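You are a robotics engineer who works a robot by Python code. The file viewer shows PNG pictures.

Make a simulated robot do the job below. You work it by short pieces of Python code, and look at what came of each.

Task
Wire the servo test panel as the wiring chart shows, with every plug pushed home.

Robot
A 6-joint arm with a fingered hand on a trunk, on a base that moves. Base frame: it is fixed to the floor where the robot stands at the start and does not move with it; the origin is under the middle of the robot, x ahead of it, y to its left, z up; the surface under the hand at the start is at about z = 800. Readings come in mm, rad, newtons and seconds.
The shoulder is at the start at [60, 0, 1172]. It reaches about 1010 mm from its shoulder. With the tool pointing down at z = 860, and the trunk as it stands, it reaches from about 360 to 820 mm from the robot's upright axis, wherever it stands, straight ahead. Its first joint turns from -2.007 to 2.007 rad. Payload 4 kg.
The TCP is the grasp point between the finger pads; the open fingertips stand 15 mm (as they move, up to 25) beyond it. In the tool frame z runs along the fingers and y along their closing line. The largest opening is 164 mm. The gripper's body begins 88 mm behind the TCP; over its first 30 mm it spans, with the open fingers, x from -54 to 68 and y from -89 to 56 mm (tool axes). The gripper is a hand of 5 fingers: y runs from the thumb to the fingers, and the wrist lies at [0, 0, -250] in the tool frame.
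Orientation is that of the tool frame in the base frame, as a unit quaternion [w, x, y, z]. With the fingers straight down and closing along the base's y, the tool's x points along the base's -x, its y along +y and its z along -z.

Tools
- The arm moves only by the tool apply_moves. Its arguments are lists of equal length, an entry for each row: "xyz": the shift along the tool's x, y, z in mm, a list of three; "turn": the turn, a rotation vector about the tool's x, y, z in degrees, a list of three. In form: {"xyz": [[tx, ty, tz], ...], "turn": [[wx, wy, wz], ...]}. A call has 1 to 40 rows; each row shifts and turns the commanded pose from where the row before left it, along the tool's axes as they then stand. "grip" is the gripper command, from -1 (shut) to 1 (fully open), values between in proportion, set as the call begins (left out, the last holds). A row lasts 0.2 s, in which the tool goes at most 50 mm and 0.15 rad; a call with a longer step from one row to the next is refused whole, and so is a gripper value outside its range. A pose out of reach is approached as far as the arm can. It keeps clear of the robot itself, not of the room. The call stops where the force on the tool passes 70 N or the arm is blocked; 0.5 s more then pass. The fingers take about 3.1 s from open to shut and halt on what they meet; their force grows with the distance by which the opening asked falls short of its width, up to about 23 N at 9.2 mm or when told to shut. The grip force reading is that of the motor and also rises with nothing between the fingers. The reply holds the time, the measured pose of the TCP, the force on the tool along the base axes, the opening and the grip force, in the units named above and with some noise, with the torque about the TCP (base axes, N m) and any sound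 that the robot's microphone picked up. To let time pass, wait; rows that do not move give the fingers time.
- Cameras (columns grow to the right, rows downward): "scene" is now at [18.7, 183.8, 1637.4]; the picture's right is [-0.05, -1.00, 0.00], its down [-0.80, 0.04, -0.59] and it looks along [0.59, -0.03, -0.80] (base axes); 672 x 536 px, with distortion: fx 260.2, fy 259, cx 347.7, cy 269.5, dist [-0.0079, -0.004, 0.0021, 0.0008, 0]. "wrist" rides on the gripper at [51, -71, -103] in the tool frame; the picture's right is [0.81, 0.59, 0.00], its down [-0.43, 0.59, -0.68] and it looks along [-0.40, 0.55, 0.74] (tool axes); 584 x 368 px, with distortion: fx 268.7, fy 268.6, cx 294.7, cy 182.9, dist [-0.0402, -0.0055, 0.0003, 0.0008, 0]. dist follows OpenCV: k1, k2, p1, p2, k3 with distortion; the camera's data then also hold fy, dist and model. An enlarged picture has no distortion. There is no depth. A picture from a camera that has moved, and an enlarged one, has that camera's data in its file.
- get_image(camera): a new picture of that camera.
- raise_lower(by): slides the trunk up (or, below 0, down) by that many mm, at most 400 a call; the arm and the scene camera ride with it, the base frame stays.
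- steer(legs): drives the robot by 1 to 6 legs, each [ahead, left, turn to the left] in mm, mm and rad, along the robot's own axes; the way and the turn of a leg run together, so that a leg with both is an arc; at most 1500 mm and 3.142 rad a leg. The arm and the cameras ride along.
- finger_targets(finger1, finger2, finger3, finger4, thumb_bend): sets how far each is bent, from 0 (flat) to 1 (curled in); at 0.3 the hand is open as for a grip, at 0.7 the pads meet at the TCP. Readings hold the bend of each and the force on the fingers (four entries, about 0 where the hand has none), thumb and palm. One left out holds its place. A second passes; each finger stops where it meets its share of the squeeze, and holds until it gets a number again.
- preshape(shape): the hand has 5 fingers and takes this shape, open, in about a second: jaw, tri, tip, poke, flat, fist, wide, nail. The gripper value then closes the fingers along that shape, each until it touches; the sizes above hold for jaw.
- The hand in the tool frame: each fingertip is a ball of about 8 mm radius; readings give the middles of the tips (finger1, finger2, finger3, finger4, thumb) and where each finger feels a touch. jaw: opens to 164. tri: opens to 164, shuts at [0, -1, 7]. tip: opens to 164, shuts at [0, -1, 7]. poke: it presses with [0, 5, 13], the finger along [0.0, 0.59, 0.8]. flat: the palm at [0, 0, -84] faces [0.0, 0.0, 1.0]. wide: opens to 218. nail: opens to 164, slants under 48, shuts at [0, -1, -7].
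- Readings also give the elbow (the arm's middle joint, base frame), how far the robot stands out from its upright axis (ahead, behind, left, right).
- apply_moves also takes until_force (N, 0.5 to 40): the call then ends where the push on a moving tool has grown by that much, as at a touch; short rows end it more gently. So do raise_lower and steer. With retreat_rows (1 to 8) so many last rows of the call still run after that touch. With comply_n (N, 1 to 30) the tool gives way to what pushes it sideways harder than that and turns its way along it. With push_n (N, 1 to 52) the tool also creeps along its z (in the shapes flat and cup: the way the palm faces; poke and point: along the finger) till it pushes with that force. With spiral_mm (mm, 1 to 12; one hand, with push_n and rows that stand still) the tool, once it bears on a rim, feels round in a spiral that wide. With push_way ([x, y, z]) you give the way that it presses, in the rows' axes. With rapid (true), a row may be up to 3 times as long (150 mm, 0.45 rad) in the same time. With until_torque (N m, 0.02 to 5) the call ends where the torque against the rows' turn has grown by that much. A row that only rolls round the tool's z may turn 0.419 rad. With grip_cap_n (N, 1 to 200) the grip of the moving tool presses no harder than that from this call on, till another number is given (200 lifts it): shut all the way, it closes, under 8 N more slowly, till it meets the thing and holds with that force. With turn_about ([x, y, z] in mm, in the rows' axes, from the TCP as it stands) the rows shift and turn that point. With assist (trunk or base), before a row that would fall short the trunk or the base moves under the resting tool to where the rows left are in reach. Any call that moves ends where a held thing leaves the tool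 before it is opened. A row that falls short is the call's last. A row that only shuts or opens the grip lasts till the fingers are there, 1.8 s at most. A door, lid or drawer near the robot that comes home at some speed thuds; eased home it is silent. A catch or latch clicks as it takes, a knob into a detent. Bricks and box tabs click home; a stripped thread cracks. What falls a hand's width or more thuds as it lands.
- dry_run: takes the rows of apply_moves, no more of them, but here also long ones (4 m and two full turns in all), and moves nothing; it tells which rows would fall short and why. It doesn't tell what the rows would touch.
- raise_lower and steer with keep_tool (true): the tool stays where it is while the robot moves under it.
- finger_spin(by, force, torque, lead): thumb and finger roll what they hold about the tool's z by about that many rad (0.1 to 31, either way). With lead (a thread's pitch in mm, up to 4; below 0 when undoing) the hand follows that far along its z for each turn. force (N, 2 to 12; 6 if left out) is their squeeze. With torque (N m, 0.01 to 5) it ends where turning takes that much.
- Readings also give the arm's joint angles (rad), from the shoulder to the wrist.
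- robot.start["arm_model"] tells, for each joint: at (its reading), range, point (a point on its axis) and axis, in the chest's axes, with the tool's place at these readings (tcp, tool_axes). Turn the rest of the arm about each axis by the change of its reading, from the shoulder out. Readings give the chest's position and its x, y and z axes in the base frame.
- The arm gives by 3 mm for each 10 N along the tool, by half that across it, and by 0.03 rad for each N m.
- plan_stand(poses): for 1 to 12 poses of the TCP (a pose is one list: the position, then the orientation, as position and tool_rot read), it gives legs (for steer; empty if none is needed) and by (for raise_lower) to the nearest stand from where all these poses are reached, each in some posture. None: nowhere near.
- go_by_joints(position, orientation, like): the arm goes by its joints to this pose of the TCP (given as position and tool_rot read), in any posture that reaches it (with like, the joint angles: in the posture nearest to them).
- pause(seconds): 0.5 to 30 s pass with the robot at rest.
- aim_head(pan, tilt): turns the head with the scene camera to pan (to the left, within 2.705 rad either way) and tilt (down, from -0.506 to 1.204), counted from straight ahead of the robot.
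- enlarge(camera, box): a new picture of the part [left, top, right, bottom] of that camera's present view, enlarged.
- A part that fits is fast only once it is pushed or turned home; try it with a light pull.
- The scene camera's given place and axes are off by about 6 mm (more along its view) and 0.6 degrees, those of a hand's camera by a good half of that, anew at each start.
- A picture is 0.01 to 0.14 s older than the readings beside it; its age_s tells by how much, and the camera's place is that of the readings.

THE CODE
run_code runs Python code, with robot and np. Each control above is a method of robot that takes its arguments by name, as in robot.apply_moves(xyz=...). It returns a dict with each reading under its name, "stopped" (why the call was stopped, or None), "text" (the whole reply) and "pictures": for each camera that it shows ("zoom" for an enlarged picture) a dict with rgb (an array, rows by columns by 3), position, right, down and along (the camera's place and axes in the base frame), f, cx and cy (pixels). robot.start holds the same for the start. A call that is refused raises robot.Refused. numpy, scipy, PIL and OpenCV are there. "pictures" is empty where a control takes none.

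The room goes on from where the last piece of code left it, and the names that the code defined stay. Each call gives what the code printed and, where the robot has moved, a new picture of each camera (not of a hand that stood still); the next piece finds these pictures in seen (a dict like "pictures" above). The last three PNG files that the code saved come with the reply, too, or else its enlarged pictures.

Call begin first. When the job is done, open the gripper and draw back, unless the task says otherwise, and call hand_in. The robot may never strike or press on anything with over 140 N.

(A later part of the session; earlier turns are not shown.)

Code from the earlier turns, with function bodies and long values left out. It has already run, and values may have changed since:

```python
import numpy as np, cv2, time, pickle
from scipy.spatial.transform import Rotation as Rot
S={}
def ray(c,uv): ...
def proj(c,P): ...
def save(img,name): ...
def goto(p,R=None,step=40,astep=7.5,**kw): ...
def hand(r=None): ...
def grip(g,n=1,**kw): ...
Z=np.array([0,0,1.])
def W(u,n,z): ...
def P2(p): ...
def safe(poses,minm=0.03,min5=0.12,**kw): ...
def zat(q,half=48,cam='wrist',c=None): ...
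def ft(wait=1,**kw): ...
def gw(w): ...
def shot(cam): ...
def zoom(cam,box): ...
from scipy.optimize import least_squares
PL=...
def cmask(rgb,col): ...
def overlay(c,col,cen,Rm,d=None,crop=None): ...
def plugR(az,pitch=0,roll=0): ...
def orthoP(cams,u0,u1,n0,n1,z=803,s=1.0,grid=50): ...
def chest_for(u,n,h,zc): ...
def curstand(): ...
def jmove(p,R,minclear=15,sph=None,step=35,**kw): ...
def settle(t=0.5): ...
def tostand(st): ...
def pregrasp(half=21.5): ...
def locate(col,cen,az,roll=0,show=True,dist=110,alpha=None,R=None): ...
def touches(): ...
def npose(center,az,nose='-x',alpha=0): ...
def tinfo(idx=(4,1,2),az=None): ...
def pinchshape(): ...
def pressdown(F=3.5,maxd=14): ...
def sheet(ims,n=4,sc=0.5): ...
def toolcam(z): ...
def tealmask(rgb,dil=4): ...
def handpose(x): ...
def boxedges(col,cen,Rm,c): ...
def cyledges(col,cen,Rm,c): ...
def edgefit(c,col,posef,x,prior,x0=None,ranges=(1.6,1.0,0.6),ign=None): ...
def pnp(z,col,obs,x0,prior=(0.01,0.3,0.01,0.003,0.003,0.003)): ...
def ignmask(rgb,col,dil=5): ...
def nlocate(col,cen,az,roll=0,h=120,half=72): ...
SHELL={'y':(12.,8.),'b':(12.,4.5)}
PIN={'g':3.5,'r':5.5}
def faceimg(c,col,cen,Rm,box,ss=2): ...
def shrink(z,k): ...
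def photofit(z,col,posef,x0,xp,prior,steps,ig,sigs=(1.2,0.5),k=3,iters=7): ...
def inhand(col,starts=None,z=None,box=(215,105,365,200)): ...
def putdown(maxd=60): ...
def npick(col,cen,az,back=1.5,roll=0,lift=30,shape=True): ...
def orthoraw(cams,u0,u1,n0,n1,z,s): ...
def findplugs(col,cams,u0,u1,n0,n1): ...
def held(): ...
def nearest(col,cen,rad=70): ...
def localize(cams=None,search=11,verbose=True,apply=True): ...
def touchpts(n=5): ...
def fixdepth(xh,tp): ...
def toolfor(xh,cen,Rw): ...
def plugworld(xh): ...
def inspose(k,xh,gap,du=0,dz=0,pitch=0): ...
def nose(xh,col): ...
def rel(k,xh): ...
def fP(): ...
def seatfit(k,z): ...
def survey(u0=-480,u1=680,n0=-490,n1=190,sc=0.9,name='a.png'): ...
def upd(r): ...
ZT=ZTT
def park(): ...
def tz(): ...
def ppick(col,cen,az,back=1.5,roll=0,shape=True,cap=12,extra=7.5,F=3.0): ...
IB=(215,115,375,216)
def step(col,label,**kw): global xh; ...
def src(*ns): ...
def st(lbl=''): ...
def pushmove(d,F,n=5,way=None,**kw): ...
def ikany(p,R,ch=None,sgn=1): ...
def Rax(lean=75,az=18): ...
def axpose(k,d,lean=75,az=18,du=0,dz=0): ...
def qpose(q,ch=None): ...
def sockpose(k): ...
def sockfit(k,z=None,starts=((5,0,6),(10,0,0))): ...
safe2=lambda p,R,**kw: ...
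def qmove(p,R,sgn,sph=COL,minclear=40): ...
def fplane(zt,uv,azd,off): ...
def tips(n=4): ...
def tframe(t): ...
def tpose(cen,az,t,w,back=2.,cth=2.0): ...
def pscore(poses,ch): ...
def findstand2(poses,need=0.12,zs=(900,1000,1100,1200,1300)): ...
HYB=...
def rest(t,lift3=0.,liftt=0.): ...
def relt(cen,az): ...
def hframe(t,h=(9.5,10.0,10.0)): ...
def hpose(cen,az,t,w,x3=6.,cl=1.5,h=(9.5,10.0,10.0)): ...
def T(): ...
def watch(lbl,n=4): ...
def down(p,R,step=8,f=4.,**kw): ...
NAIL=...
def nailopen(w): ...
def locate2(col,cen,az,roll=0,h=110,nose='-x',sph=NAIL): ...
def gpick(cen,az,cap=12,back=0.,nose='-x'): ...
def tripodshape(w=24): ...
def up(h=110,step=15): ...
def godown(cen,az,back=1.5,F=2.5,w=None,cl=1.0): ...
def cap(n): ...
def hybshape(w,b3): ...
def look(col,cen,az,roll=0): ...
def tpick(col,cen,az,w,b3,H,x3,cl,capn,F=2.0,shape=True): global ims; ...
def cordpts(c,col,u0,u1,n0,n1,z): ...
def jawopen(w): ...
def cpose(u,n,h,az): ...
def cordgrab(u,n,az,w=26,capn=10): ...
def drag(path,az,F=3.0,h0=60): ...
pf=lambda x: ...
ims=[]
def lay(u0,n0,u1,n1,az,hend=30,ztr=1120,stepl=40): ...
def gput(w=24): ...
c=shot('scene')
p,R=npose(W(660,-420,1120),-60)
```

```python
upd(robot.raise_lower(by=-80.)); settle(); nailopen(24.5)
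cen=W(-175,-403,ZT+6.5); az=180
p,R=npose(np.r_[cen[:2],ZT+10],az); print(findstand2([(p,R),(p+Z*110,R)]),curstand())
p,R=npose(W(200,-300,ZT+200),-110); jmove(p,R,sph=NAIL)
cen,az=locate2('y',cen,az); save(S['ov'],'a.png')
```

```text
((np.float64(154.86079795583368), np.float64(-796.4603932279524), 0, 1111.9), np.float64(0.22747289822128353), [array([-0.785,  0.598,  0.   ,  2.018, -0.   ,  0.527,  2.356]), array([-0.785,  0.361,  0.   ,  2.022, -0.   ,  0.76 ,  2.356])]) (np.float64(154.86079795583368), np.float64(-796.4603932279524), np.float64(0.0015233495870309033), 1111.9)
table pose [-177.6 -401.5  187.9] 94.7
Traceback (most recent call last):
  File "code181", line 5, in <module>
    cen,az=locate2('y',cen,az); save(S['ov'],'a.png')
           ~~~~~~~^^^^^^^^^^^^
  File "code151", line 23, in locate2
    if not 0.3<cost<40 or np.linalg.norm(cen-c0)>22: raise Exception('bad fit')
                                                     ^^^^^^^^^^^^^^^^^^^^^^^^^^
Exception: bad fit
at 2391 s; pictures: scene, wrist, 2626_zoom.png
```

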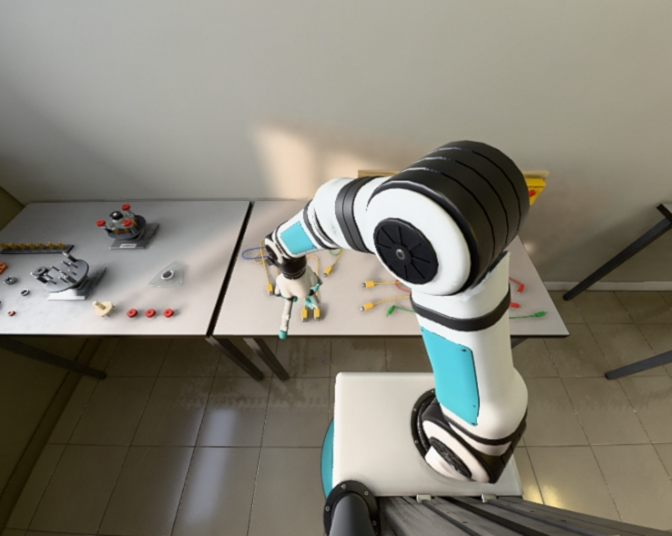

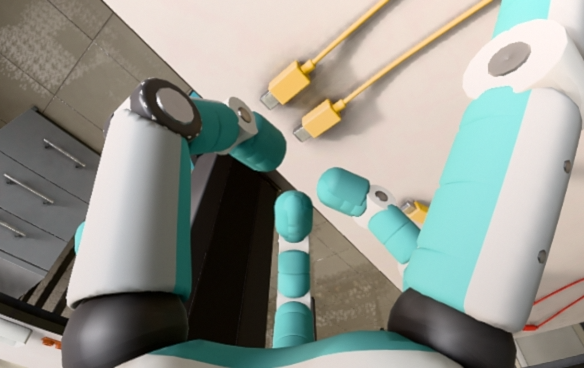

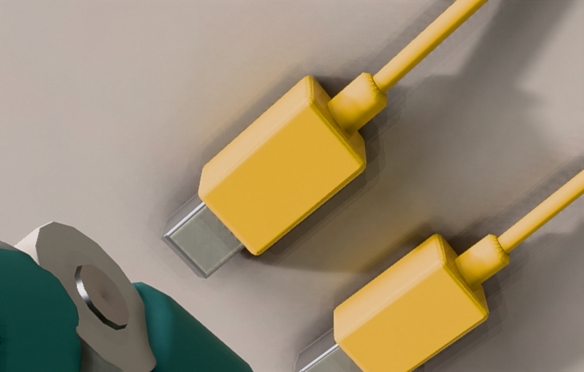

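```python
z=zat(cen,72); M=cmask(z['rgb'],'y'); sheet([S['ov'],np.dstack([M*255]*3).astype(np.uint8)],2,1.0)
hs=cv2.cvtColor(z['rgb'].astype(np.float32)/255,cv2.COLOR_RGB2HSV); print(hs[170,280],hs[120,260],hs[100,150],hs[250,300])
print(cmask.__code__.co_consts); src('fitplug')
```

```text
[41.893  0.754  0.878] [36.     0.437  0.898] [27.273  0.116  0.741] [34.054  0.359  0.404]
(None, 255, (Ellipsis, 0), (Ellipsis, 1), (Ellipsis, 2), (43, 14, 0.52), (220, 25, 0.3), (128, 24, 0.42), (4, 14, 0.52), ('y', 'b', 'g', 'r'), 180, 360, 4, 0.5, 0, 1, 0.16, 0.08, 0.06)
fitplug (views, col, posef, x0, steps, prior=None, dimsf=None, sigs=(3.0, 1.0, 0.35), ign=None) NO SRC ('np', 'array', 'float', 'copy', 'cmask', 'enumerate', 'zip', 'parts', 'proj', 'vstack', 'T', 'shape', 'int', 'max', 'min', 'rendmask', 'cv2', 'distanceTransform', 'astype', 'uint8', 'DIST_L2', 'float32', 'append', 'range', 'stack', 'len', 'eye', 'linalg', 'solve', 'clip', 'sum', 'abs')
at 2391 s; pictures: a.png
```

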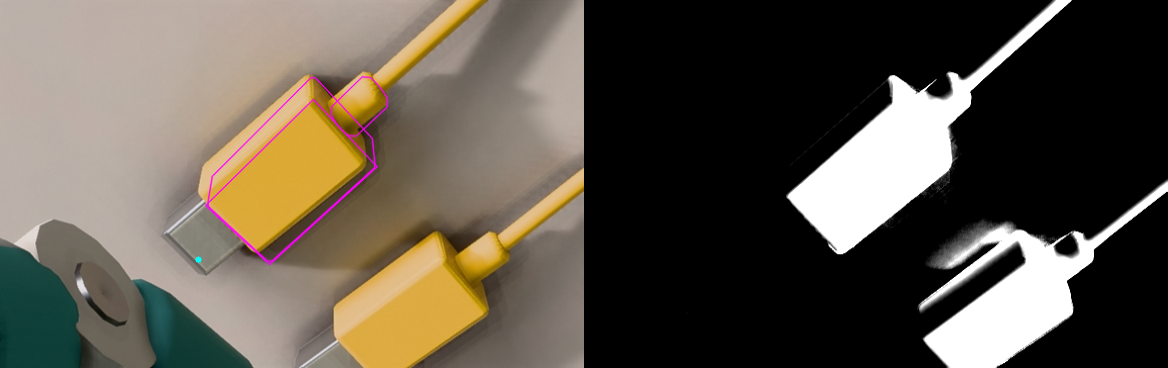

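```python
if '_cmask0' not in globals(): _cmask0=cmask
def cmask(rgb,col):
    m=_cmask0(rgb,col)
    if col=='y':
        h=cv2.cvtColor(np.ascontiguousarray(rgb).astype(np.float32)/255,cv2.COLOR_RGB2HSV); c=lambda v:np.clip(v+0.5,0,1)
        m=np.maximum(m,c((14-np.abs(h[...,0]-41))/4)*c((h[...,1]-0.32)/0.08)*c((h[...,2]-0.72)/0.08))
    return m
cen,az=look('y',W(-176,-402,ZT+6.5),180); save(S['ov'],'a.png')
print(gpick(cen,az,cap=16))
```

```text
table pose [-179.3 -401.8  184.3] 5.0
[-0.4  0.6 -0. ] 4:[0.5, -20.3, -7.8] z809.8 f0.0 dNone | 1:[12.5, 15.6, -6.7] z808.9 f0.0 dNone | 2:[-12.1, 16.0, -6.6] z808.8 f0.1 dNone
4:[-0.3, -15.8, -7.6] z831.8 f14.2 d[0.6, 4.6, 1.7] | 1:[9.0, 11.5, -7.7] z832.1 f7.5 d[-0.4, -5.9, 1.0] | 2:[-8.4, 12.3, -8.7] z833.1 f7.2 d[-0.4, -5.7, 2.9]
True
at 2405 s; pictures: scene, wrist, a.png
```

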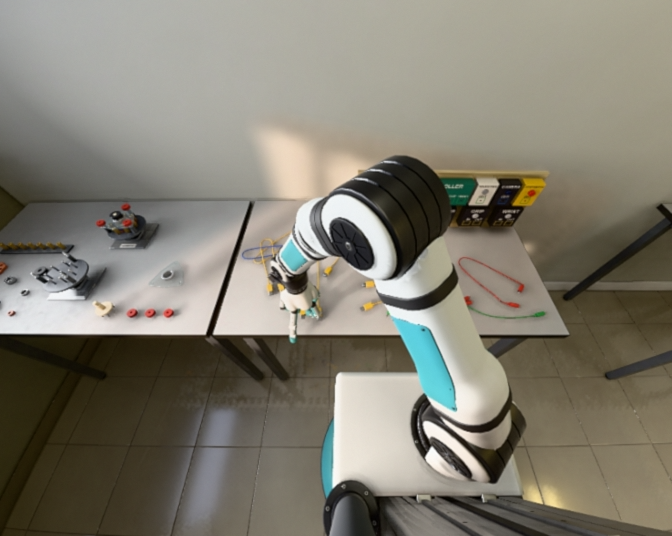

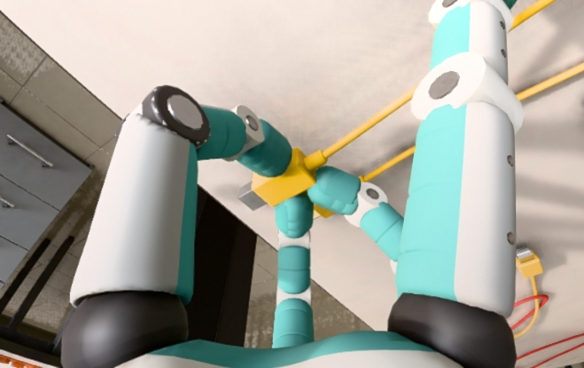

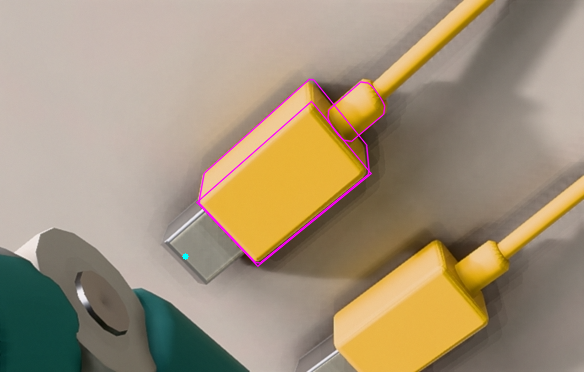

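```python
def hang(u,n,az,h=235):
    p,R=npose(W(u,n,ZT+h),az); jmove(p,R,sph=NAIL,step=15); settle()
    by=min(400,S['r']['trunk travel left (down, up)'][1]-8)
    r=upd(robot.raise_lower(by=float(by),until_force=3)); settle(1.5); print(r['stopped'],P2(S['p']),fP(),held())
up(40,10); hang(-150,-290,-90,250)
c=shot('scene'); save(zat(W(-150,-290,ZT+60),75,'scene',c)['rgb'],'a.png')
```

```text
None [-149.252 -288.461 1385.4  ] [-0.1 -0.4  0.2] True
at 2434 s; pictures: scene, wrist, a.png
```

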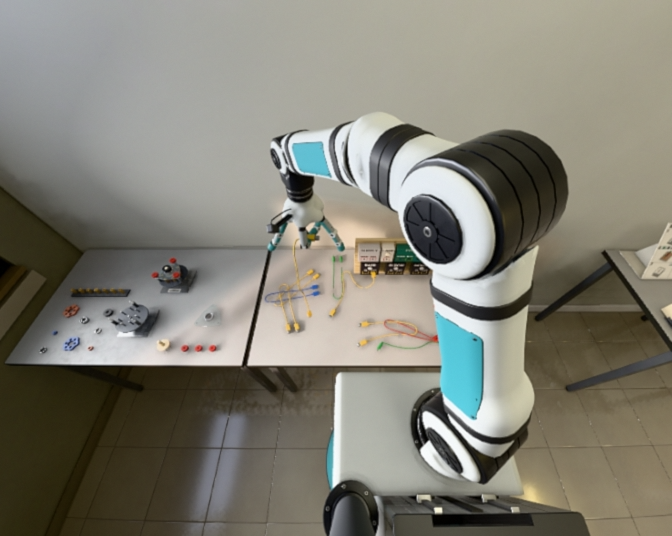

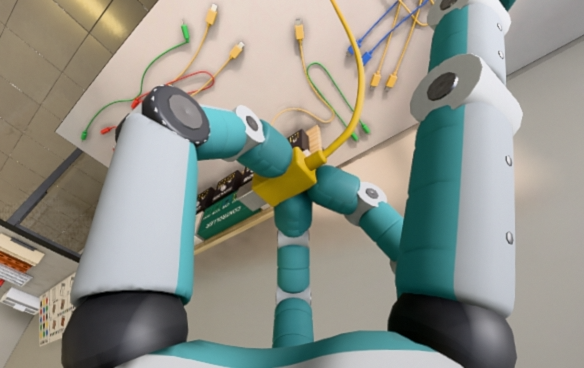

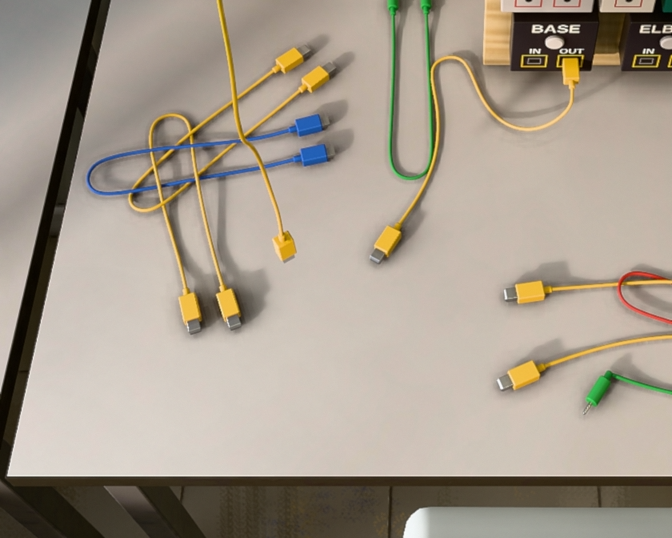

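```python
p,R=npose(W(50,-230,S['p'][2]),-90); jmove(p,R,sph=NAIL,step=12); settle()
lay(190,-165,555,-160,-85,hend=40)
p,R=npose(W(560,-165,ZT+28),-65); safe([(p,R)],step=10); gput(26)
up(40); c=shot('scene'); w=shot('wrist'); save(np.vstack([orthoP([c],0,660,-300,-30,ZT+6,1.5),orthoP([w],0,660,-300,-30,ZT+6,1.5)]),'a.png')
```

```text
put at 11.9 [-0.1  0.8  1. ]
at 2478 s; pictures: scene, wrist, a.png
```

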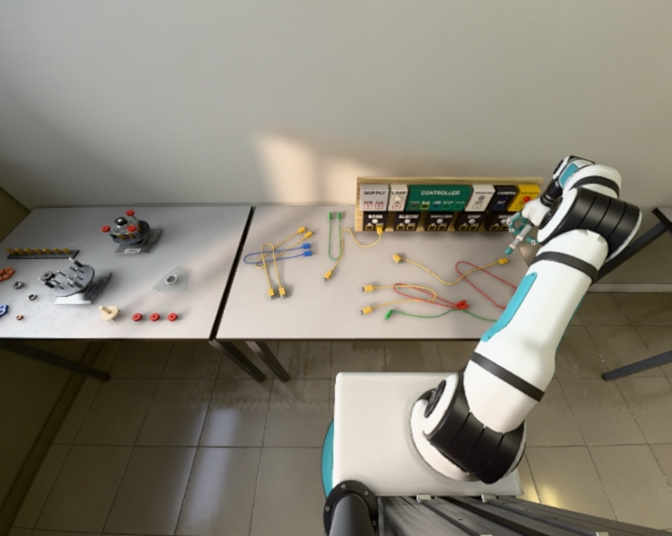

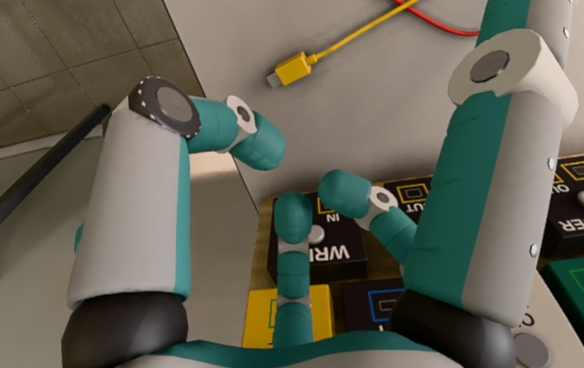

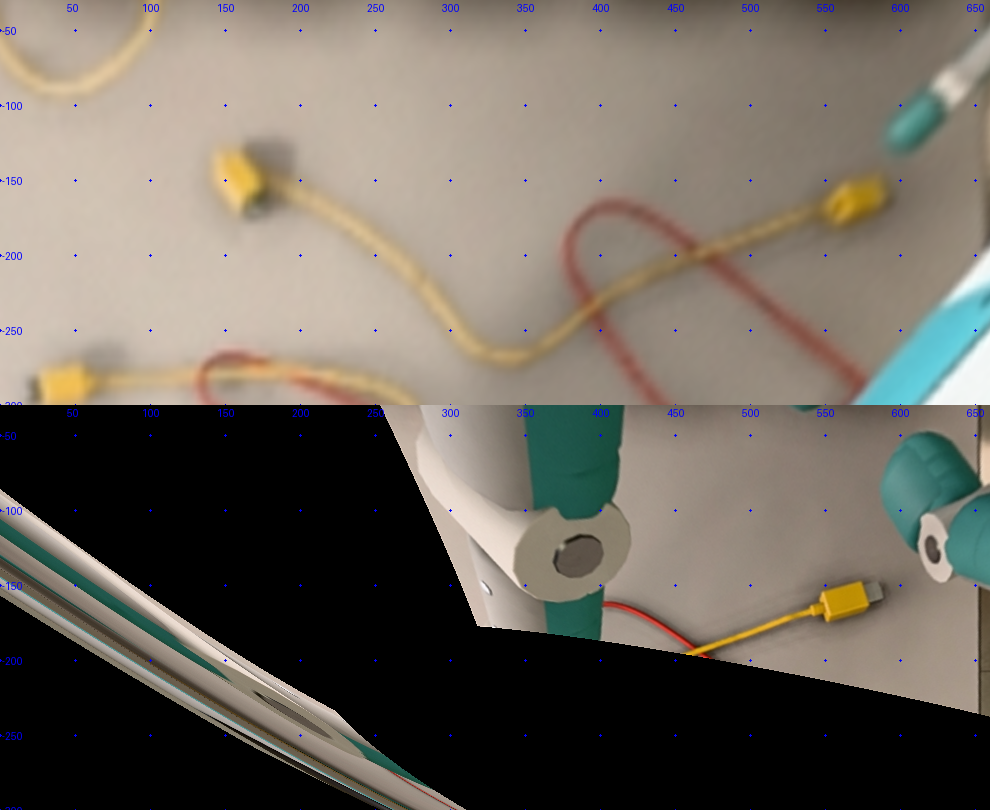

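```python
cen=W(562,-160,ZT+6.5); az=-72; K='WR_OUT'
xg=np.array([-1,0,2,0,29,0.]); pv,Rv=npose(np.r_[cen[:2],ZT+10],az)
poses=[(pv,Rv),(pv+Z*110,Rv),toolfor(xg,cen,plugR(az)),inspose(K,xg,0),inspose(K,xg,60)]
for stn in ((430,-800,0,1000),(430,-850,0,1000),(500,-820,0,1020)): print(stn,pscore(poses,chest_for(*stn)))
p,R=npose(W(450,-250,ZT+200),-65); jmove(p,R,sph=NAIL)
tostand((430,-830,0,1020)); settle(); print(curstand())
p,R=npose(W(540,-220,ZT+150),-40); jmove(p,R,sph=NAIL); settle(0.8); localize()
def curl1():
    for k in range(6):
        ft(finger1=1.0,wait=0.5)
        if S['r']['bend'][0]>0.875: break
    b=S['r']['bend']
    if b[0]<0.86 or b[3]<0.96: raise Exception(f'shape {b}')
tripodshape(24.3); curl1(); hand()
cen,az=locate2('y',W(562,-160,ZT+6.5),-72,sph=HYB); save(S['ov'],'a.png')
```

```text
(430, -800, 0, 1000) (np.float64(0.11990242766640191), [array([ 0.221,  0.644,  0.   ,  1.557, -0.002,  0.941, -0.535]), array([ 0.221,  0.512,  0.   ,  1.472, -0.001,  1.158, -0.535]), array([ 0.025,  0.563,  0.   ,  1.775, -0.724,  0.764,  0.184]), array([ 0.273,  0.561,  0.   ,  1.619,  0.279,  0.488, -2.059]), array([ 0.304,  0.422,  0.   ,  1.838,  0.36 ,  0.42 , -2.171])])
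(430, -850, 0, 1000) (np.float64(0.1709702457607405), [array([ 0.204,  0.773,  0.   ,  1.335, -0.002,  1.034, -0.518]), array([ 0.204,  0.657,  0.   ,  1.242, -0.001,  1.243, -0.518]), array([ 0.023,  0.677,  0.   ,  1.578, -0.672,  0.828,  0.112]), array([ 0.251,  0.686,  0.   ,  1.411,  0.225,  0.563, -1.983]), array([ 0.277,  0.537,  0.   ,  1.658,  0.292,  0.475, -2.076])])
(500, -820, 0, 1020) (np.float64(0.05224071191852919), [array([ 0.1  ,  0.696,  0.   ,  1.526, -0.002,  0.92 , -0.414]), array([ 0.1  ,  0.555,  0.   ,  1.457, -0.001,  1.13 , -0.414]), array([-0.101,  0.648,  0.   ,  1.69 , -0.704,  0.823,  0.281]), array([ 0.147,  0.602,  0.   ,  1.609,  0.166,  0.436, -1.851]), array([ 0.163,  0.463,  0.   ,  1.835,  0.227,  0.352, -1.928])])
(np.float64(426.9835055189613), np.float64(-829.591677967795), np.float64(0.0015233495870309033), 1022.6)
loc ['GRIP_IN', 'GRIP_OUT', 'WR_IN', 'WR_OUT'] du,dn,dz,dth [0.14  0.659 0.02  0.002] sd [0.18 0.55 0.37] res 0.3
fingers w 19.6 bend [0.89, 0.7, 0.7, 1.0, 0.59] tips [[-13.9, 5.3, -24.2], [11.8, 16.1, -6.3], [-11.8, 17.5, -7.3], [19.6, 7.6, -50.3], [0.9, -20.1, -7.3]]
table pose [ 562.1 -161.8  -75.2] 27.2
at 2511 s; pictures: scene, wrist, a.png
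```

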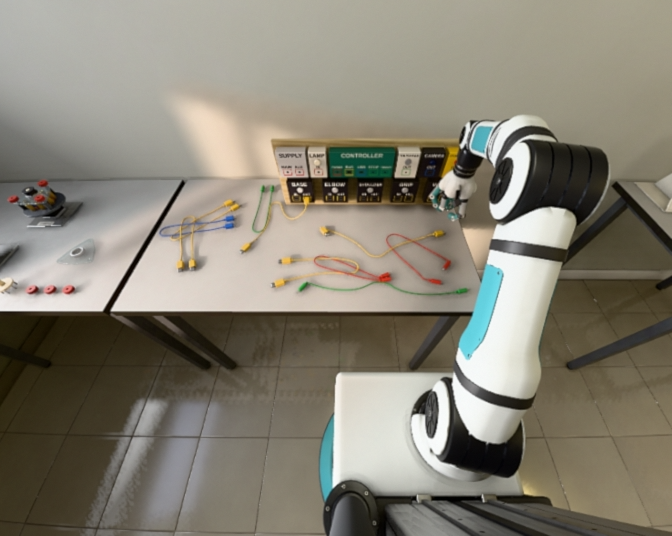

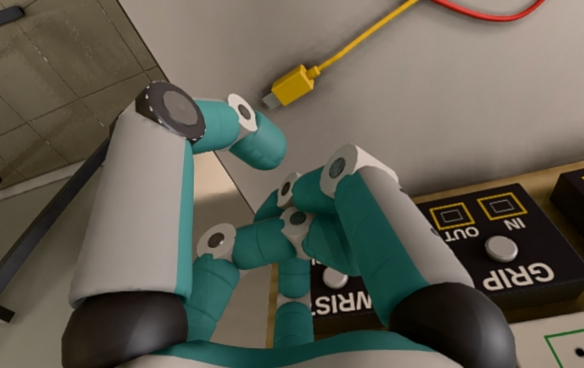

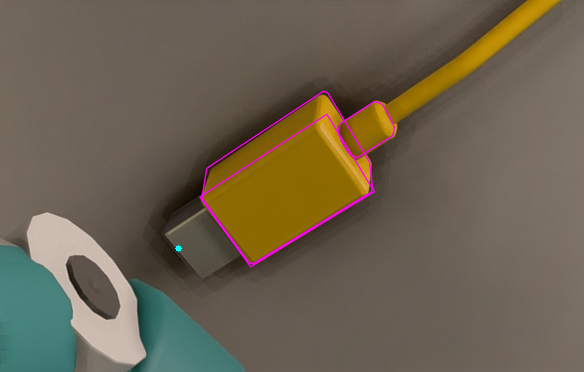

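```python
godown(cen,az,back=3.5,F=2.0); cap(12)
ft(thumb_bend=1.0,finger2=1.0,finger3=1.0,wait=0.5); print('shut',tinfo(),fP())
up(18,4); print('lifted',tinfo()); ims=[]
if held():
    xh,c=inhand('y',[(0,0,0)],box=IB); print(xh.round(1),round(c,1)); ims.append(S['ov'])
    step('y','thumb',thumb_bend=1.0)
    if held() and S['r']['finger forces'][4]<7: step('y','thumb',thumb_bend=1.0)
    sheet(ims,3,0.7)
```

```text
down [[-2.3, -19.6, 8.3], [-13.7, 17.2, 8.0], [10.8, 17.0, 8.4]] [-0.1  2.6 -0.4] [0.1, 0.6, 0.7, 0.1, 1.0, 0.0]
shut 4:[-0.3, -15.2, -6.2] z807.5 f8.1 d[0.4, 2.5, 5.7] | 1:[10.2, 13.9, -6.2] z807.5 f1.1 d[-0.2, -7.0, -0.2] | 2:[-10.2, 15.7, -5.8] z807.2 f0.8 d[-0.9, -8.3, -0.2] [ 0.5  6.1 -2. ]
lifted 4:[0.9, -17.0, -3.8] z820.7 f1.5 d[-0.7, 5.7, -0.1] | 1:[10.2, 13.9, -6.2] z823.3 f0.4 d[0.1, -8.1, 0.7] | 2:[-9.2, 14.3, -5.2] z822.3 f1.0 d[-0.5, -6.7, 4.3]
[-0.5 -3.5 -4.1  5.1 12.9  4.5] 57.2
thumb 4:[-0.1, -15.6, 0.4] z816.5 f3.8 d[0.1, 5.8, -0.9] | 1:[10.6, 14.9, -4.9] z822.0 f1.9 d[-1.0, -7.8, 2.0] | 2:[-9.2, 14.3, -5.2] z822.3 f1.9 d[-1.0, -6.3, 7.8] 
      [-1.1 -2.8 -0.3  3.2 16.1  9.5] 68.2
thumb 4:[0.0, -13.4, 0.4] z816.5 f7.5 d[-0.3, 5.1, -0.2] | 1:[10.1, 14.8, -3.9] z821.0 f4.2 d[-1.1, -4.6, 1.9] | 2:[-8.9, 16.6, -4.5] z821.6 f3.9 d[-1.6, -5.8, 7.0] 
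      [-1.1 -0.4  0.7  4.  16.1  4.8] 67.6
at 2532 s; pictures: scene, wrist, a.png
```

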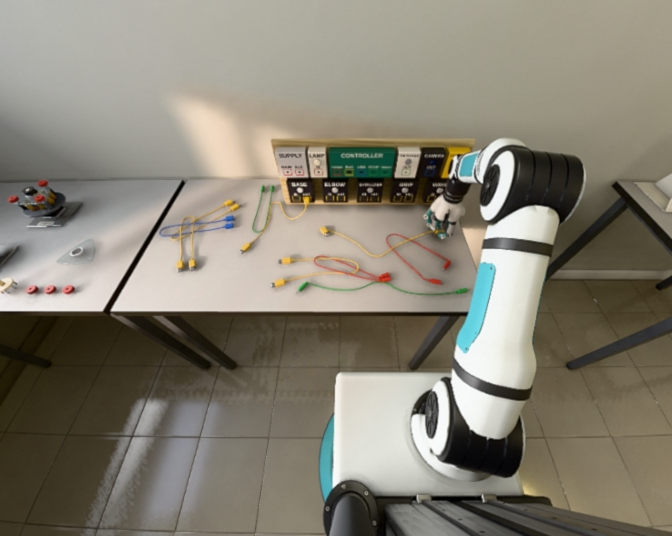

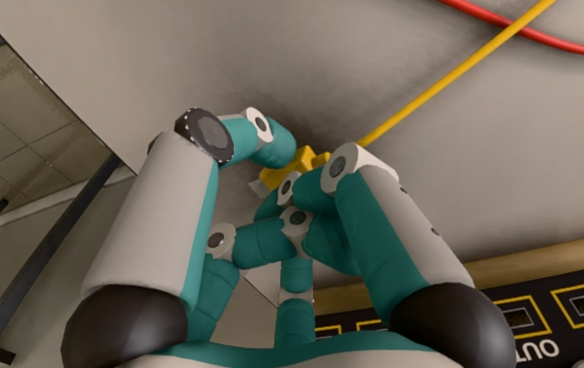

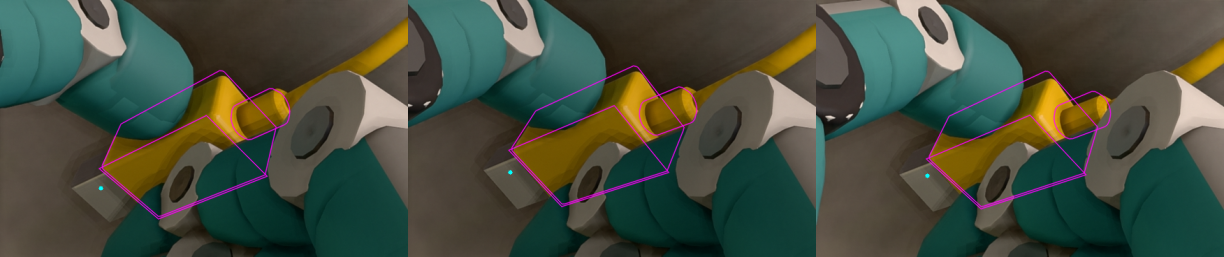

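```python
if '_ign0' not in globals(): _ign0=ignmask
F1POLY=np.array([[252,219],[262,200],[275,190],[278,176],[289,169],[300,171],[318,164],[322,150],[336,141],[352,143],[380,160],[380,230],[252,230]],float)  # wrist pixels
def f1mask(z):
    c=toolcam(shot('wrist')) if 'WC' not in S else S['WC']; S['WC']=c; zt=toolcam(z)
    d=ray(c,F1POLY); uv=proj(zt,zt['position']+d*100); m=np.zeros(z['rgb'].shape[:2],np.uint8); cv2.fillPoly(m,[np.round(uv).astype(np.int32)],1); return m
def ignmask(rgb,col,dil=5):
    m=_ign0(rgb,col,dil)
    if S.get('f1m') is not None and S['f1m'].shape==m.shape:
        e=(S['f1m']>0)&(cmask(rgb,col)<0.5); e=cv2.dilate(e.astype(np.uint8),np.ones((7,7),np.uint8)); m=np.maximum(m,e.astype(np.float32))
    return m
if '_inhand0' not in globals(): _inhand0=inhand
def inhand(col,starts=None,z=None,box=IB):
    z=z or zoom('wrist',box); S['f1m']=f1mask(z) if S['r']['bend'][0]>0.8 else None
    try: return _inhand0(col,starts,z,box)
    finally: S['lastm']=S['f1m']; S['f1m']=None
ims=[]; xh,c=inhand('y',[(0,0,0),(0,10,5)]); print(xh.round(1),round(c,1)); o=S['ov'].copy(); o[S['lastm']>0]//=2; ims.append(o)
step('y','f3',finger3=0.655); step('y','f3',finger3=0.655); hand()
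sheet(ims,3,0.7)
```

```text
[-0.2 -1.1 -1.   4.3 16.9  6.3] 31.6
f3 4:[0.0, -11.3, 0.2] z816.7 f7.5 d[0.1, 4.1, 0.3] | 1:[9.8, 16.0, -3.8] z820.9 f6.0 d[0.1, -6.3, 1.6] | 2:[-13.2, 16.5, 0.4] z816.7 f2.8 d[-0.6, -4.7, 0.6] 
      [ 0.2 -0.  -0.8  7.  20.3  7.8] 27.3
f3 4:[0.0, -11.3, 0.2] z816.7 f7.6 d[-0.5, 4.1, -0.1] | 1:[9.3, 15.3, -4.4] z821.5 f5.4 d[0.6, -5.5, 2.3] | 2:[-13.2, 16.5, 0.4] z816.7 f2.8 d[0.6, -5.9, 0.7] 
      [ 1.2 -1.5 -2.9  7.7 22.1  8.7] 27.9
fingers w 19.7 bend [0.89, 0.7, 0.67, 1.0, 0.69] tips [[-15.0, 5.1, -26.0], [9.3, 15.3, -4.4], [-13.2, 16.5, 0.4], [21.2, 6.9, -50.1], [0.0, -11.3, 0.2]]
at 2535 s; pictures: scene, wrist, a.png
```

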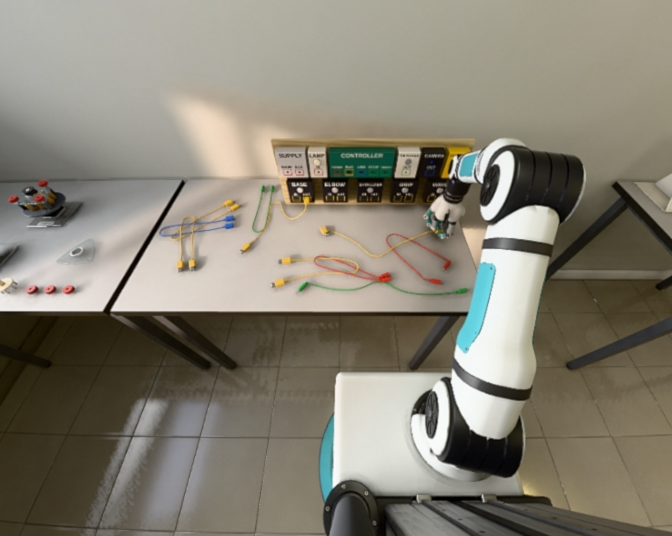

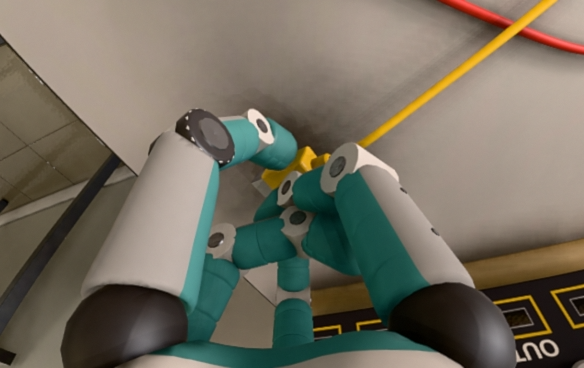

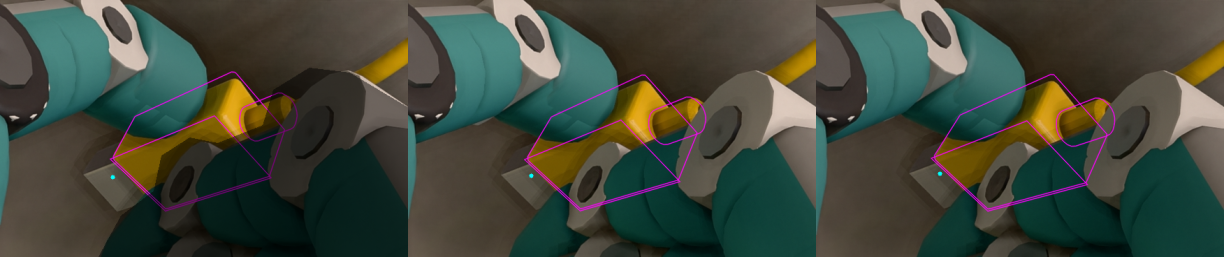

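```python
def flatpose(cen,az,pitch,roll=0,c=(0,0,-1)):
    return toolfor(np.r_[c,0,pitch,roll],cen,plugR(az))
ims=[]; c0=plugworld(xh)[0]; c0[2]=ZT+6.5
for pt in (19,27):
    p,R=flatpose(c0,az,pt,3); safe([(p+Z*9,R)],astep=4); settle(); pressdown(3.0)
    print(pt,'down',relt(c0,az),fP(),S['r']['finger forces'],T())
    ft(finger3=0.655,wait=0.5); print('   f3',relt(c0,az),fP(),S['r']['finger forces']); ims.append(zoom('wrist',IB)['rgb'])
    if not held(): break
print(tinfo())
sheet(ims,2,1.0)
```

```text
19 down [[-0.5, -9.7, 9.3], [-11.0, 16.9, 8.0], [14.5, 20.0, 9.7]] [ 0.6  4.5 -0.7] [0.1, 6.4, 2.0, 0.1, 12.9, 0.0] [None, [9.9, 9.7, -4.4], [-15.8, 11.2, 2.1], None, [2.2, -5.7, 1.1]]
   f3 [[0.2, -10.8, 10.3], [-11.6, 16.6, 10.1], [14.0, 20.2, 9.8]] [ 1.5  6.4 -0.5] [0.0, 4.6, 8.3, 0.0, 6.9, 0.0]
27 down [[-0.8, -11.4, 10.6], [-12.5, 15.4, 8.6], [11.5, 19.3, 9.9]] [-0.8  4.5  0.1] [0.1, 9.6, 2.6, 0.1, 6.7, 0.0] [None, [11.6, 10.5, -1.9], [-7.9, 18.7, 9.9], None, [1.1, -6.2, -1.3]]
   f3 [[0.9, -12.0, 9.5], [-10.6, 15.4, 8.7], [15.6, 16.5, 9.3]] [-0.9  3.6  0.4] [0.0, 3.9, 6.8, 0.1, 6.6, 0.0]
4:[-0.4, -11.3, 0.8] z809.2 f6.6 d[1.1, 5.3, -1.2] | 1:[9.3, 16.2, -5.0] z808.4 f3.9 d[-0.1, -5.0, -0.5] | 2:[-14.3, 17.1, 6.3] z809.0 f6.8 d[2.5, -2.5, 3.0]
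at 2551 s; pictures: scene, wrist, a.png
```

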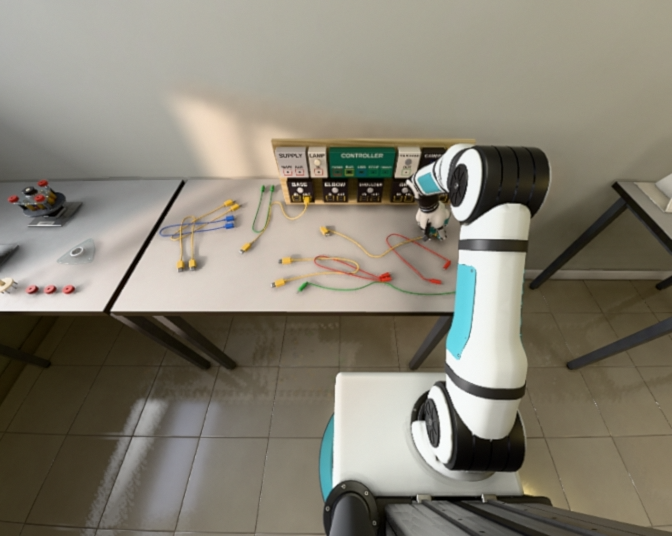

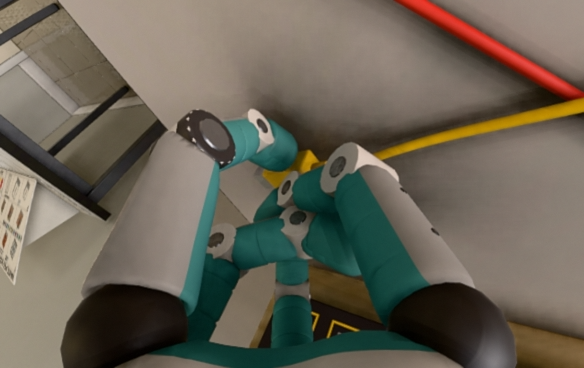

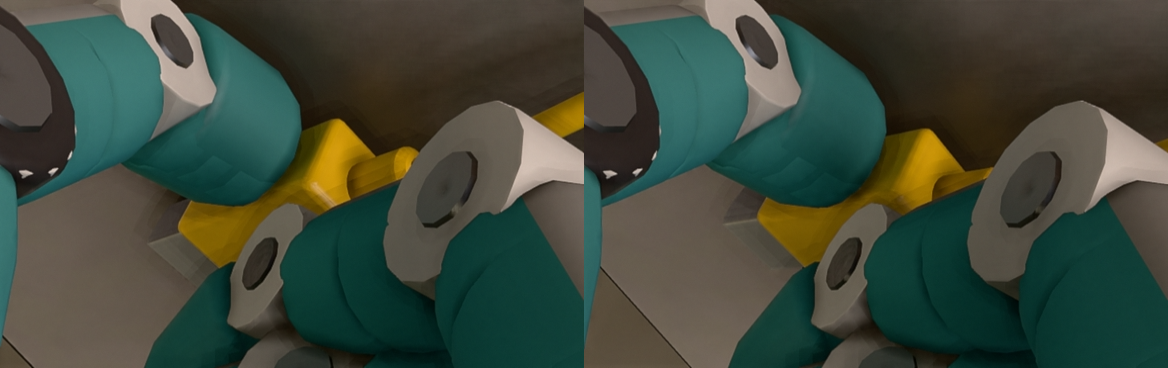

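```python
z0=zoom('wrist',IB); R0=S['R'].copy(); p0=S['p'].copy()
ig=None; S['f1m']=f1mask(z0); ig=ignmask(z0['rgb'],'y'); S['f1m']=None
pf=lambda x:(W(x[0],x[1],ZT+6.5),plugR(x[2])); q=P2(c0)
xt,cost=photofit(z0,'y',pf,[q[0],q[1],az],[q[0],q[1],az],[.05,.05,.02],[.3,.3,1.2],ig,sigs=(2,1,0.5)); print(xt,q,az,cost); ims=[overlay(z0,'y',*pf(xt))]
def tohand(cen,Rw):
    c=S['R'].T@(cen-S['p']); Rm=S['R'].T@Rw
    f=lambda a:Rot.from_matrix(handpose(np.r_[c,a])[1].T@Rm).as_rotvec()
    return np.r_[c,least_squares(f,[0,25,0]).x]
xT=tohand(*pf(xt)); print(xT.round(1), relt(*[pf(xt)[0],xt[2]]))
up(25,4); print(tinfo()); z1=zoom('wrist',IB); ims.append(overlay(toolcam(z1),'y',*handpose(xT)))
sheet(ims,2,1.0)
```

```text
[ 561.789 -159.41   -60.193] [ 559.04 -163.23  806.2 ] -75.20282033870534 39.156920051081336
[-2.   3.9  4.  16.1 25.2 10.3] [[-6.5, -13.8, 9.5], [-10.5, 15.6, 8.7], [15.0, 10.0, 9.3]]
4:[-0.4, -11.3, 0.8] z833.1 f6.6 d[0.8, 5.3, -0.5] | 1:[9.3, 16.9, -5.1] z832.4 f3.7 d[0.8, -6.3, 0.2] | 2:[-14.3, 17.1, 6.3] z832.8 f3.1 d[-0.1, -5.9, -0.3]
at 2554 s; pictures: scene, wrist, a.png
```

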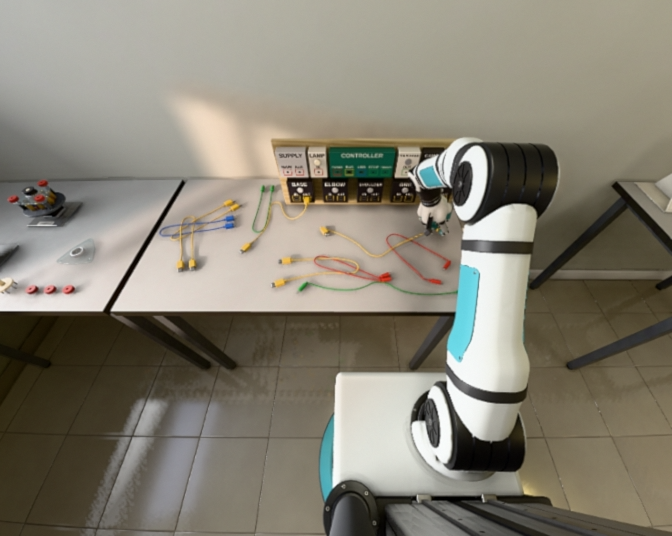

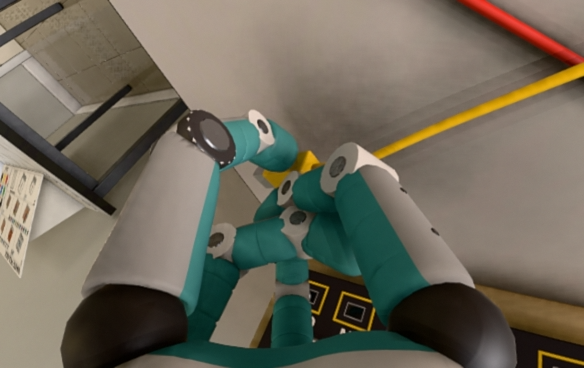

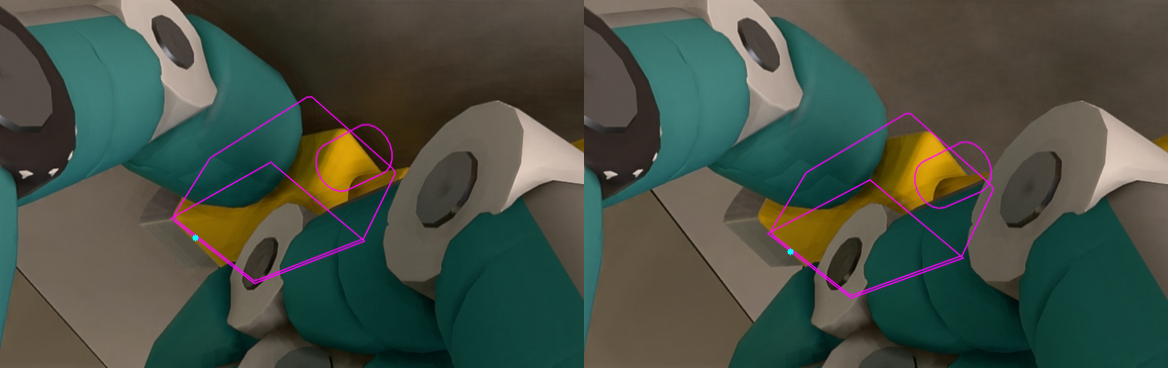

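```python
FB=[240,135,338,197]
z=zoom('wrist',FB); zt=toolcam(z)
def big(z,k=2,g=0.75):
    im=cv2.resize(np.ascontiguousarray(z['rgb']),None,fx=k,fy=k,interpolation=cv2.INTER_CUBIC).astype(np.float32)/255
    im=np.clip(im/np.percentile(im,99.5),0,1)**g; im=(im*255).astype(np.uint8)
    for u in range(0,im.shape[1]//k,50):
        cv2.putText(im,str(u),(u*k,12),0,0.4,(0,255,255),1)
        for v in range(0,im.shape[0]//k,50): cv2.circle(im,(u*k,v*k),1,(0,255,255),-1)
    for v in range(50,im.shape[0]//k,50): cv2.putText(im,str(v),(0,v*k),0,0.4,(0,255,255),1)
    return im
save(big(z),'a.png'); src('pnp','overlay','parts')
```

```text
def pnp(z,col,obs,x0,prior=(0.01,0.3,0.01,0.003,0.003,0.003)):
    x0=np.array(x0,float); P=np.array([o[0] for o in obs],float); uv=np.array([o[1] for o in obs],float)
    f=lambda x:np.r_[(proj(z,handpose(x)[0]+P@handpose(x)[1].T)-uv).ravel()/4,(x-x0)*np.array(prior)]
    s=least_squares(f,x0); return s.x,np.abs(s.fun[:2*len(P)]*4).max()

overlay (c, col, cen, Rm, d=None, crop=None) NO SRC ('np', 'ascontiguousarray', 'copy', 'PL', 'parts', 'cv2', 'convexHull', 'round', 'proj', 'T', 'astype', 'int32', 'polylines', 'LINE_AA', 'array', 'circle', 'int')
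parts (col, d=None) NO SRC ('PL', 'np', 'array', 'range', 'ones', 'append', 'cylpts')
at 2554 s; pictures: a.png
```

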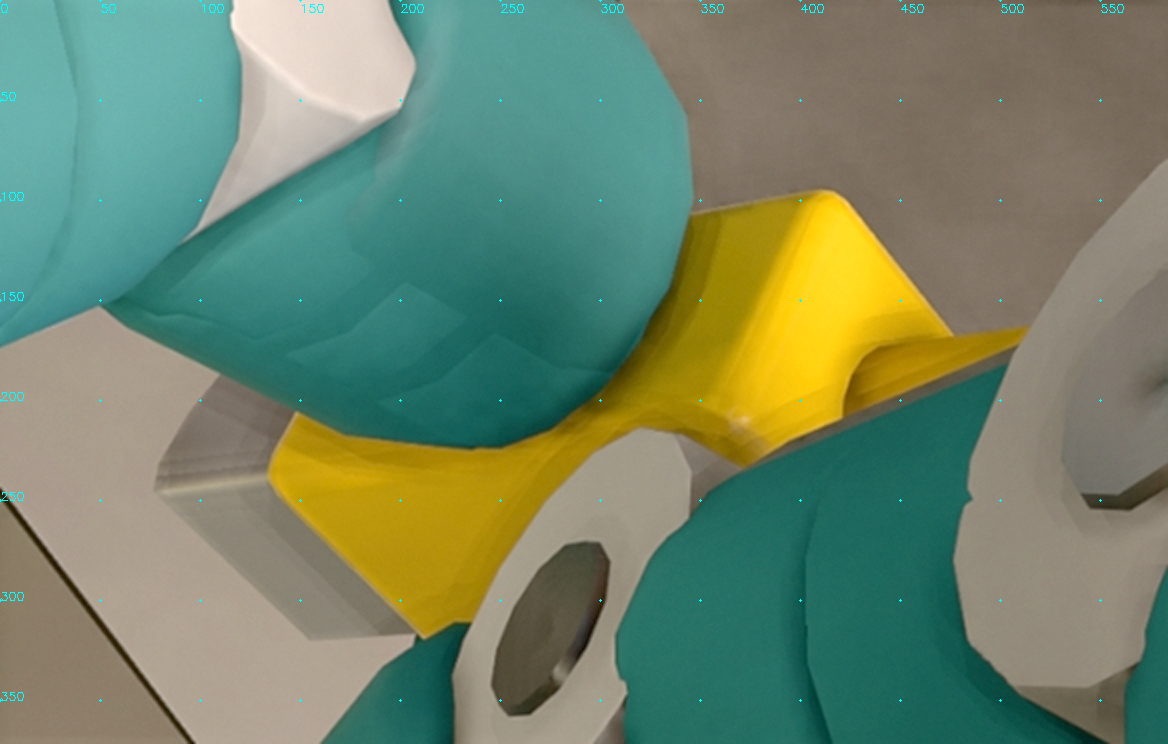

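```python
obs=[((25,-5.7,3.7),(77,244)),((25,5.7,3.7),(155,320)),((14,-8.4,6.5),(133,238)),((-14,-8.4,6.5),(358,208)),((-14,-8.4,-6.5),(414,93))]
xp,e=pnp(zt,'y',obs,[0,2,0,0,27,3],prior=(0.01,0.05,0.01,0.003,0.003,0.003)); print(xp.round(1),e)
def tipsinplug(x):
    c,Rm=handpose(x); return ((np.array(S['r']['fingertips'])[[4,1,2]]-c)@Rm).round(1).tolist()
print(tipsinplug(xp))
def wire(z,col,cen,Rm,k=2,im=None):
    im=big(z,k) if im is None else im; d=PL[col]
    def ln(A,B,c):
        a,b=proj(z,cen+np.array([A,B],float)@Rm.T); cv2.line(im,tuple(np.round((a+.5)*k*16-8).astype(int)),tuple(np.round((b+.5)*k*16-8).astype(int)),c,1,cv2.LINE_AA,4)
    def bx(x0,x1,w,h,c):
        for sy in(-1,1):
            for sz in(-1,1): ln((x0,sy*w/2,sz*h/2),(x1,sy*w/2,sz*h/2),c)
        for x in(x0,x1):
            for s in(-1,1): ln((x,s*w/2,-h/2),(x,s*w/2,h/2),c); ln((x,-w/2,s*h/2),(x,w/2,s*h/2),c)
    if d['kind']=='box':
        bx(-14,14,d['W'],d['H'],(255,0,255)); bx(14,14+d['tip'],*SHELL[col],(0,255,255))
    else:
        for x,r,c in((-14,6.4,(255,0,255)),(14,6.4,(255,0,255)),(14+d['tip'],PIN[col]/2,(0,255,255)),(14,PIN[col]/2,(0,255,255)),(-22,3.5,(255,0,255))):
            a=np.linspace(0,2*np.pi,25)
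            for i in range(24): ln((x,r*np.cos(a[i]),r*np.sin(a[i])),(x,r*np.cos(a[i+1]),r*np.sin(a[i+1])),c)
    return im
save(wire(zt,'y',*handpose(xp)),'a.png')
```

```text
[-5.4  6.5  8.1 -2.5 25.3  1.6] 5.827034262897172
[[-6.9, -17.9, 5.3], [-19.3, 9.9, 5.2], [6.8, 11.1, 5.0]]
at 2554 s; pictures: a.png
```

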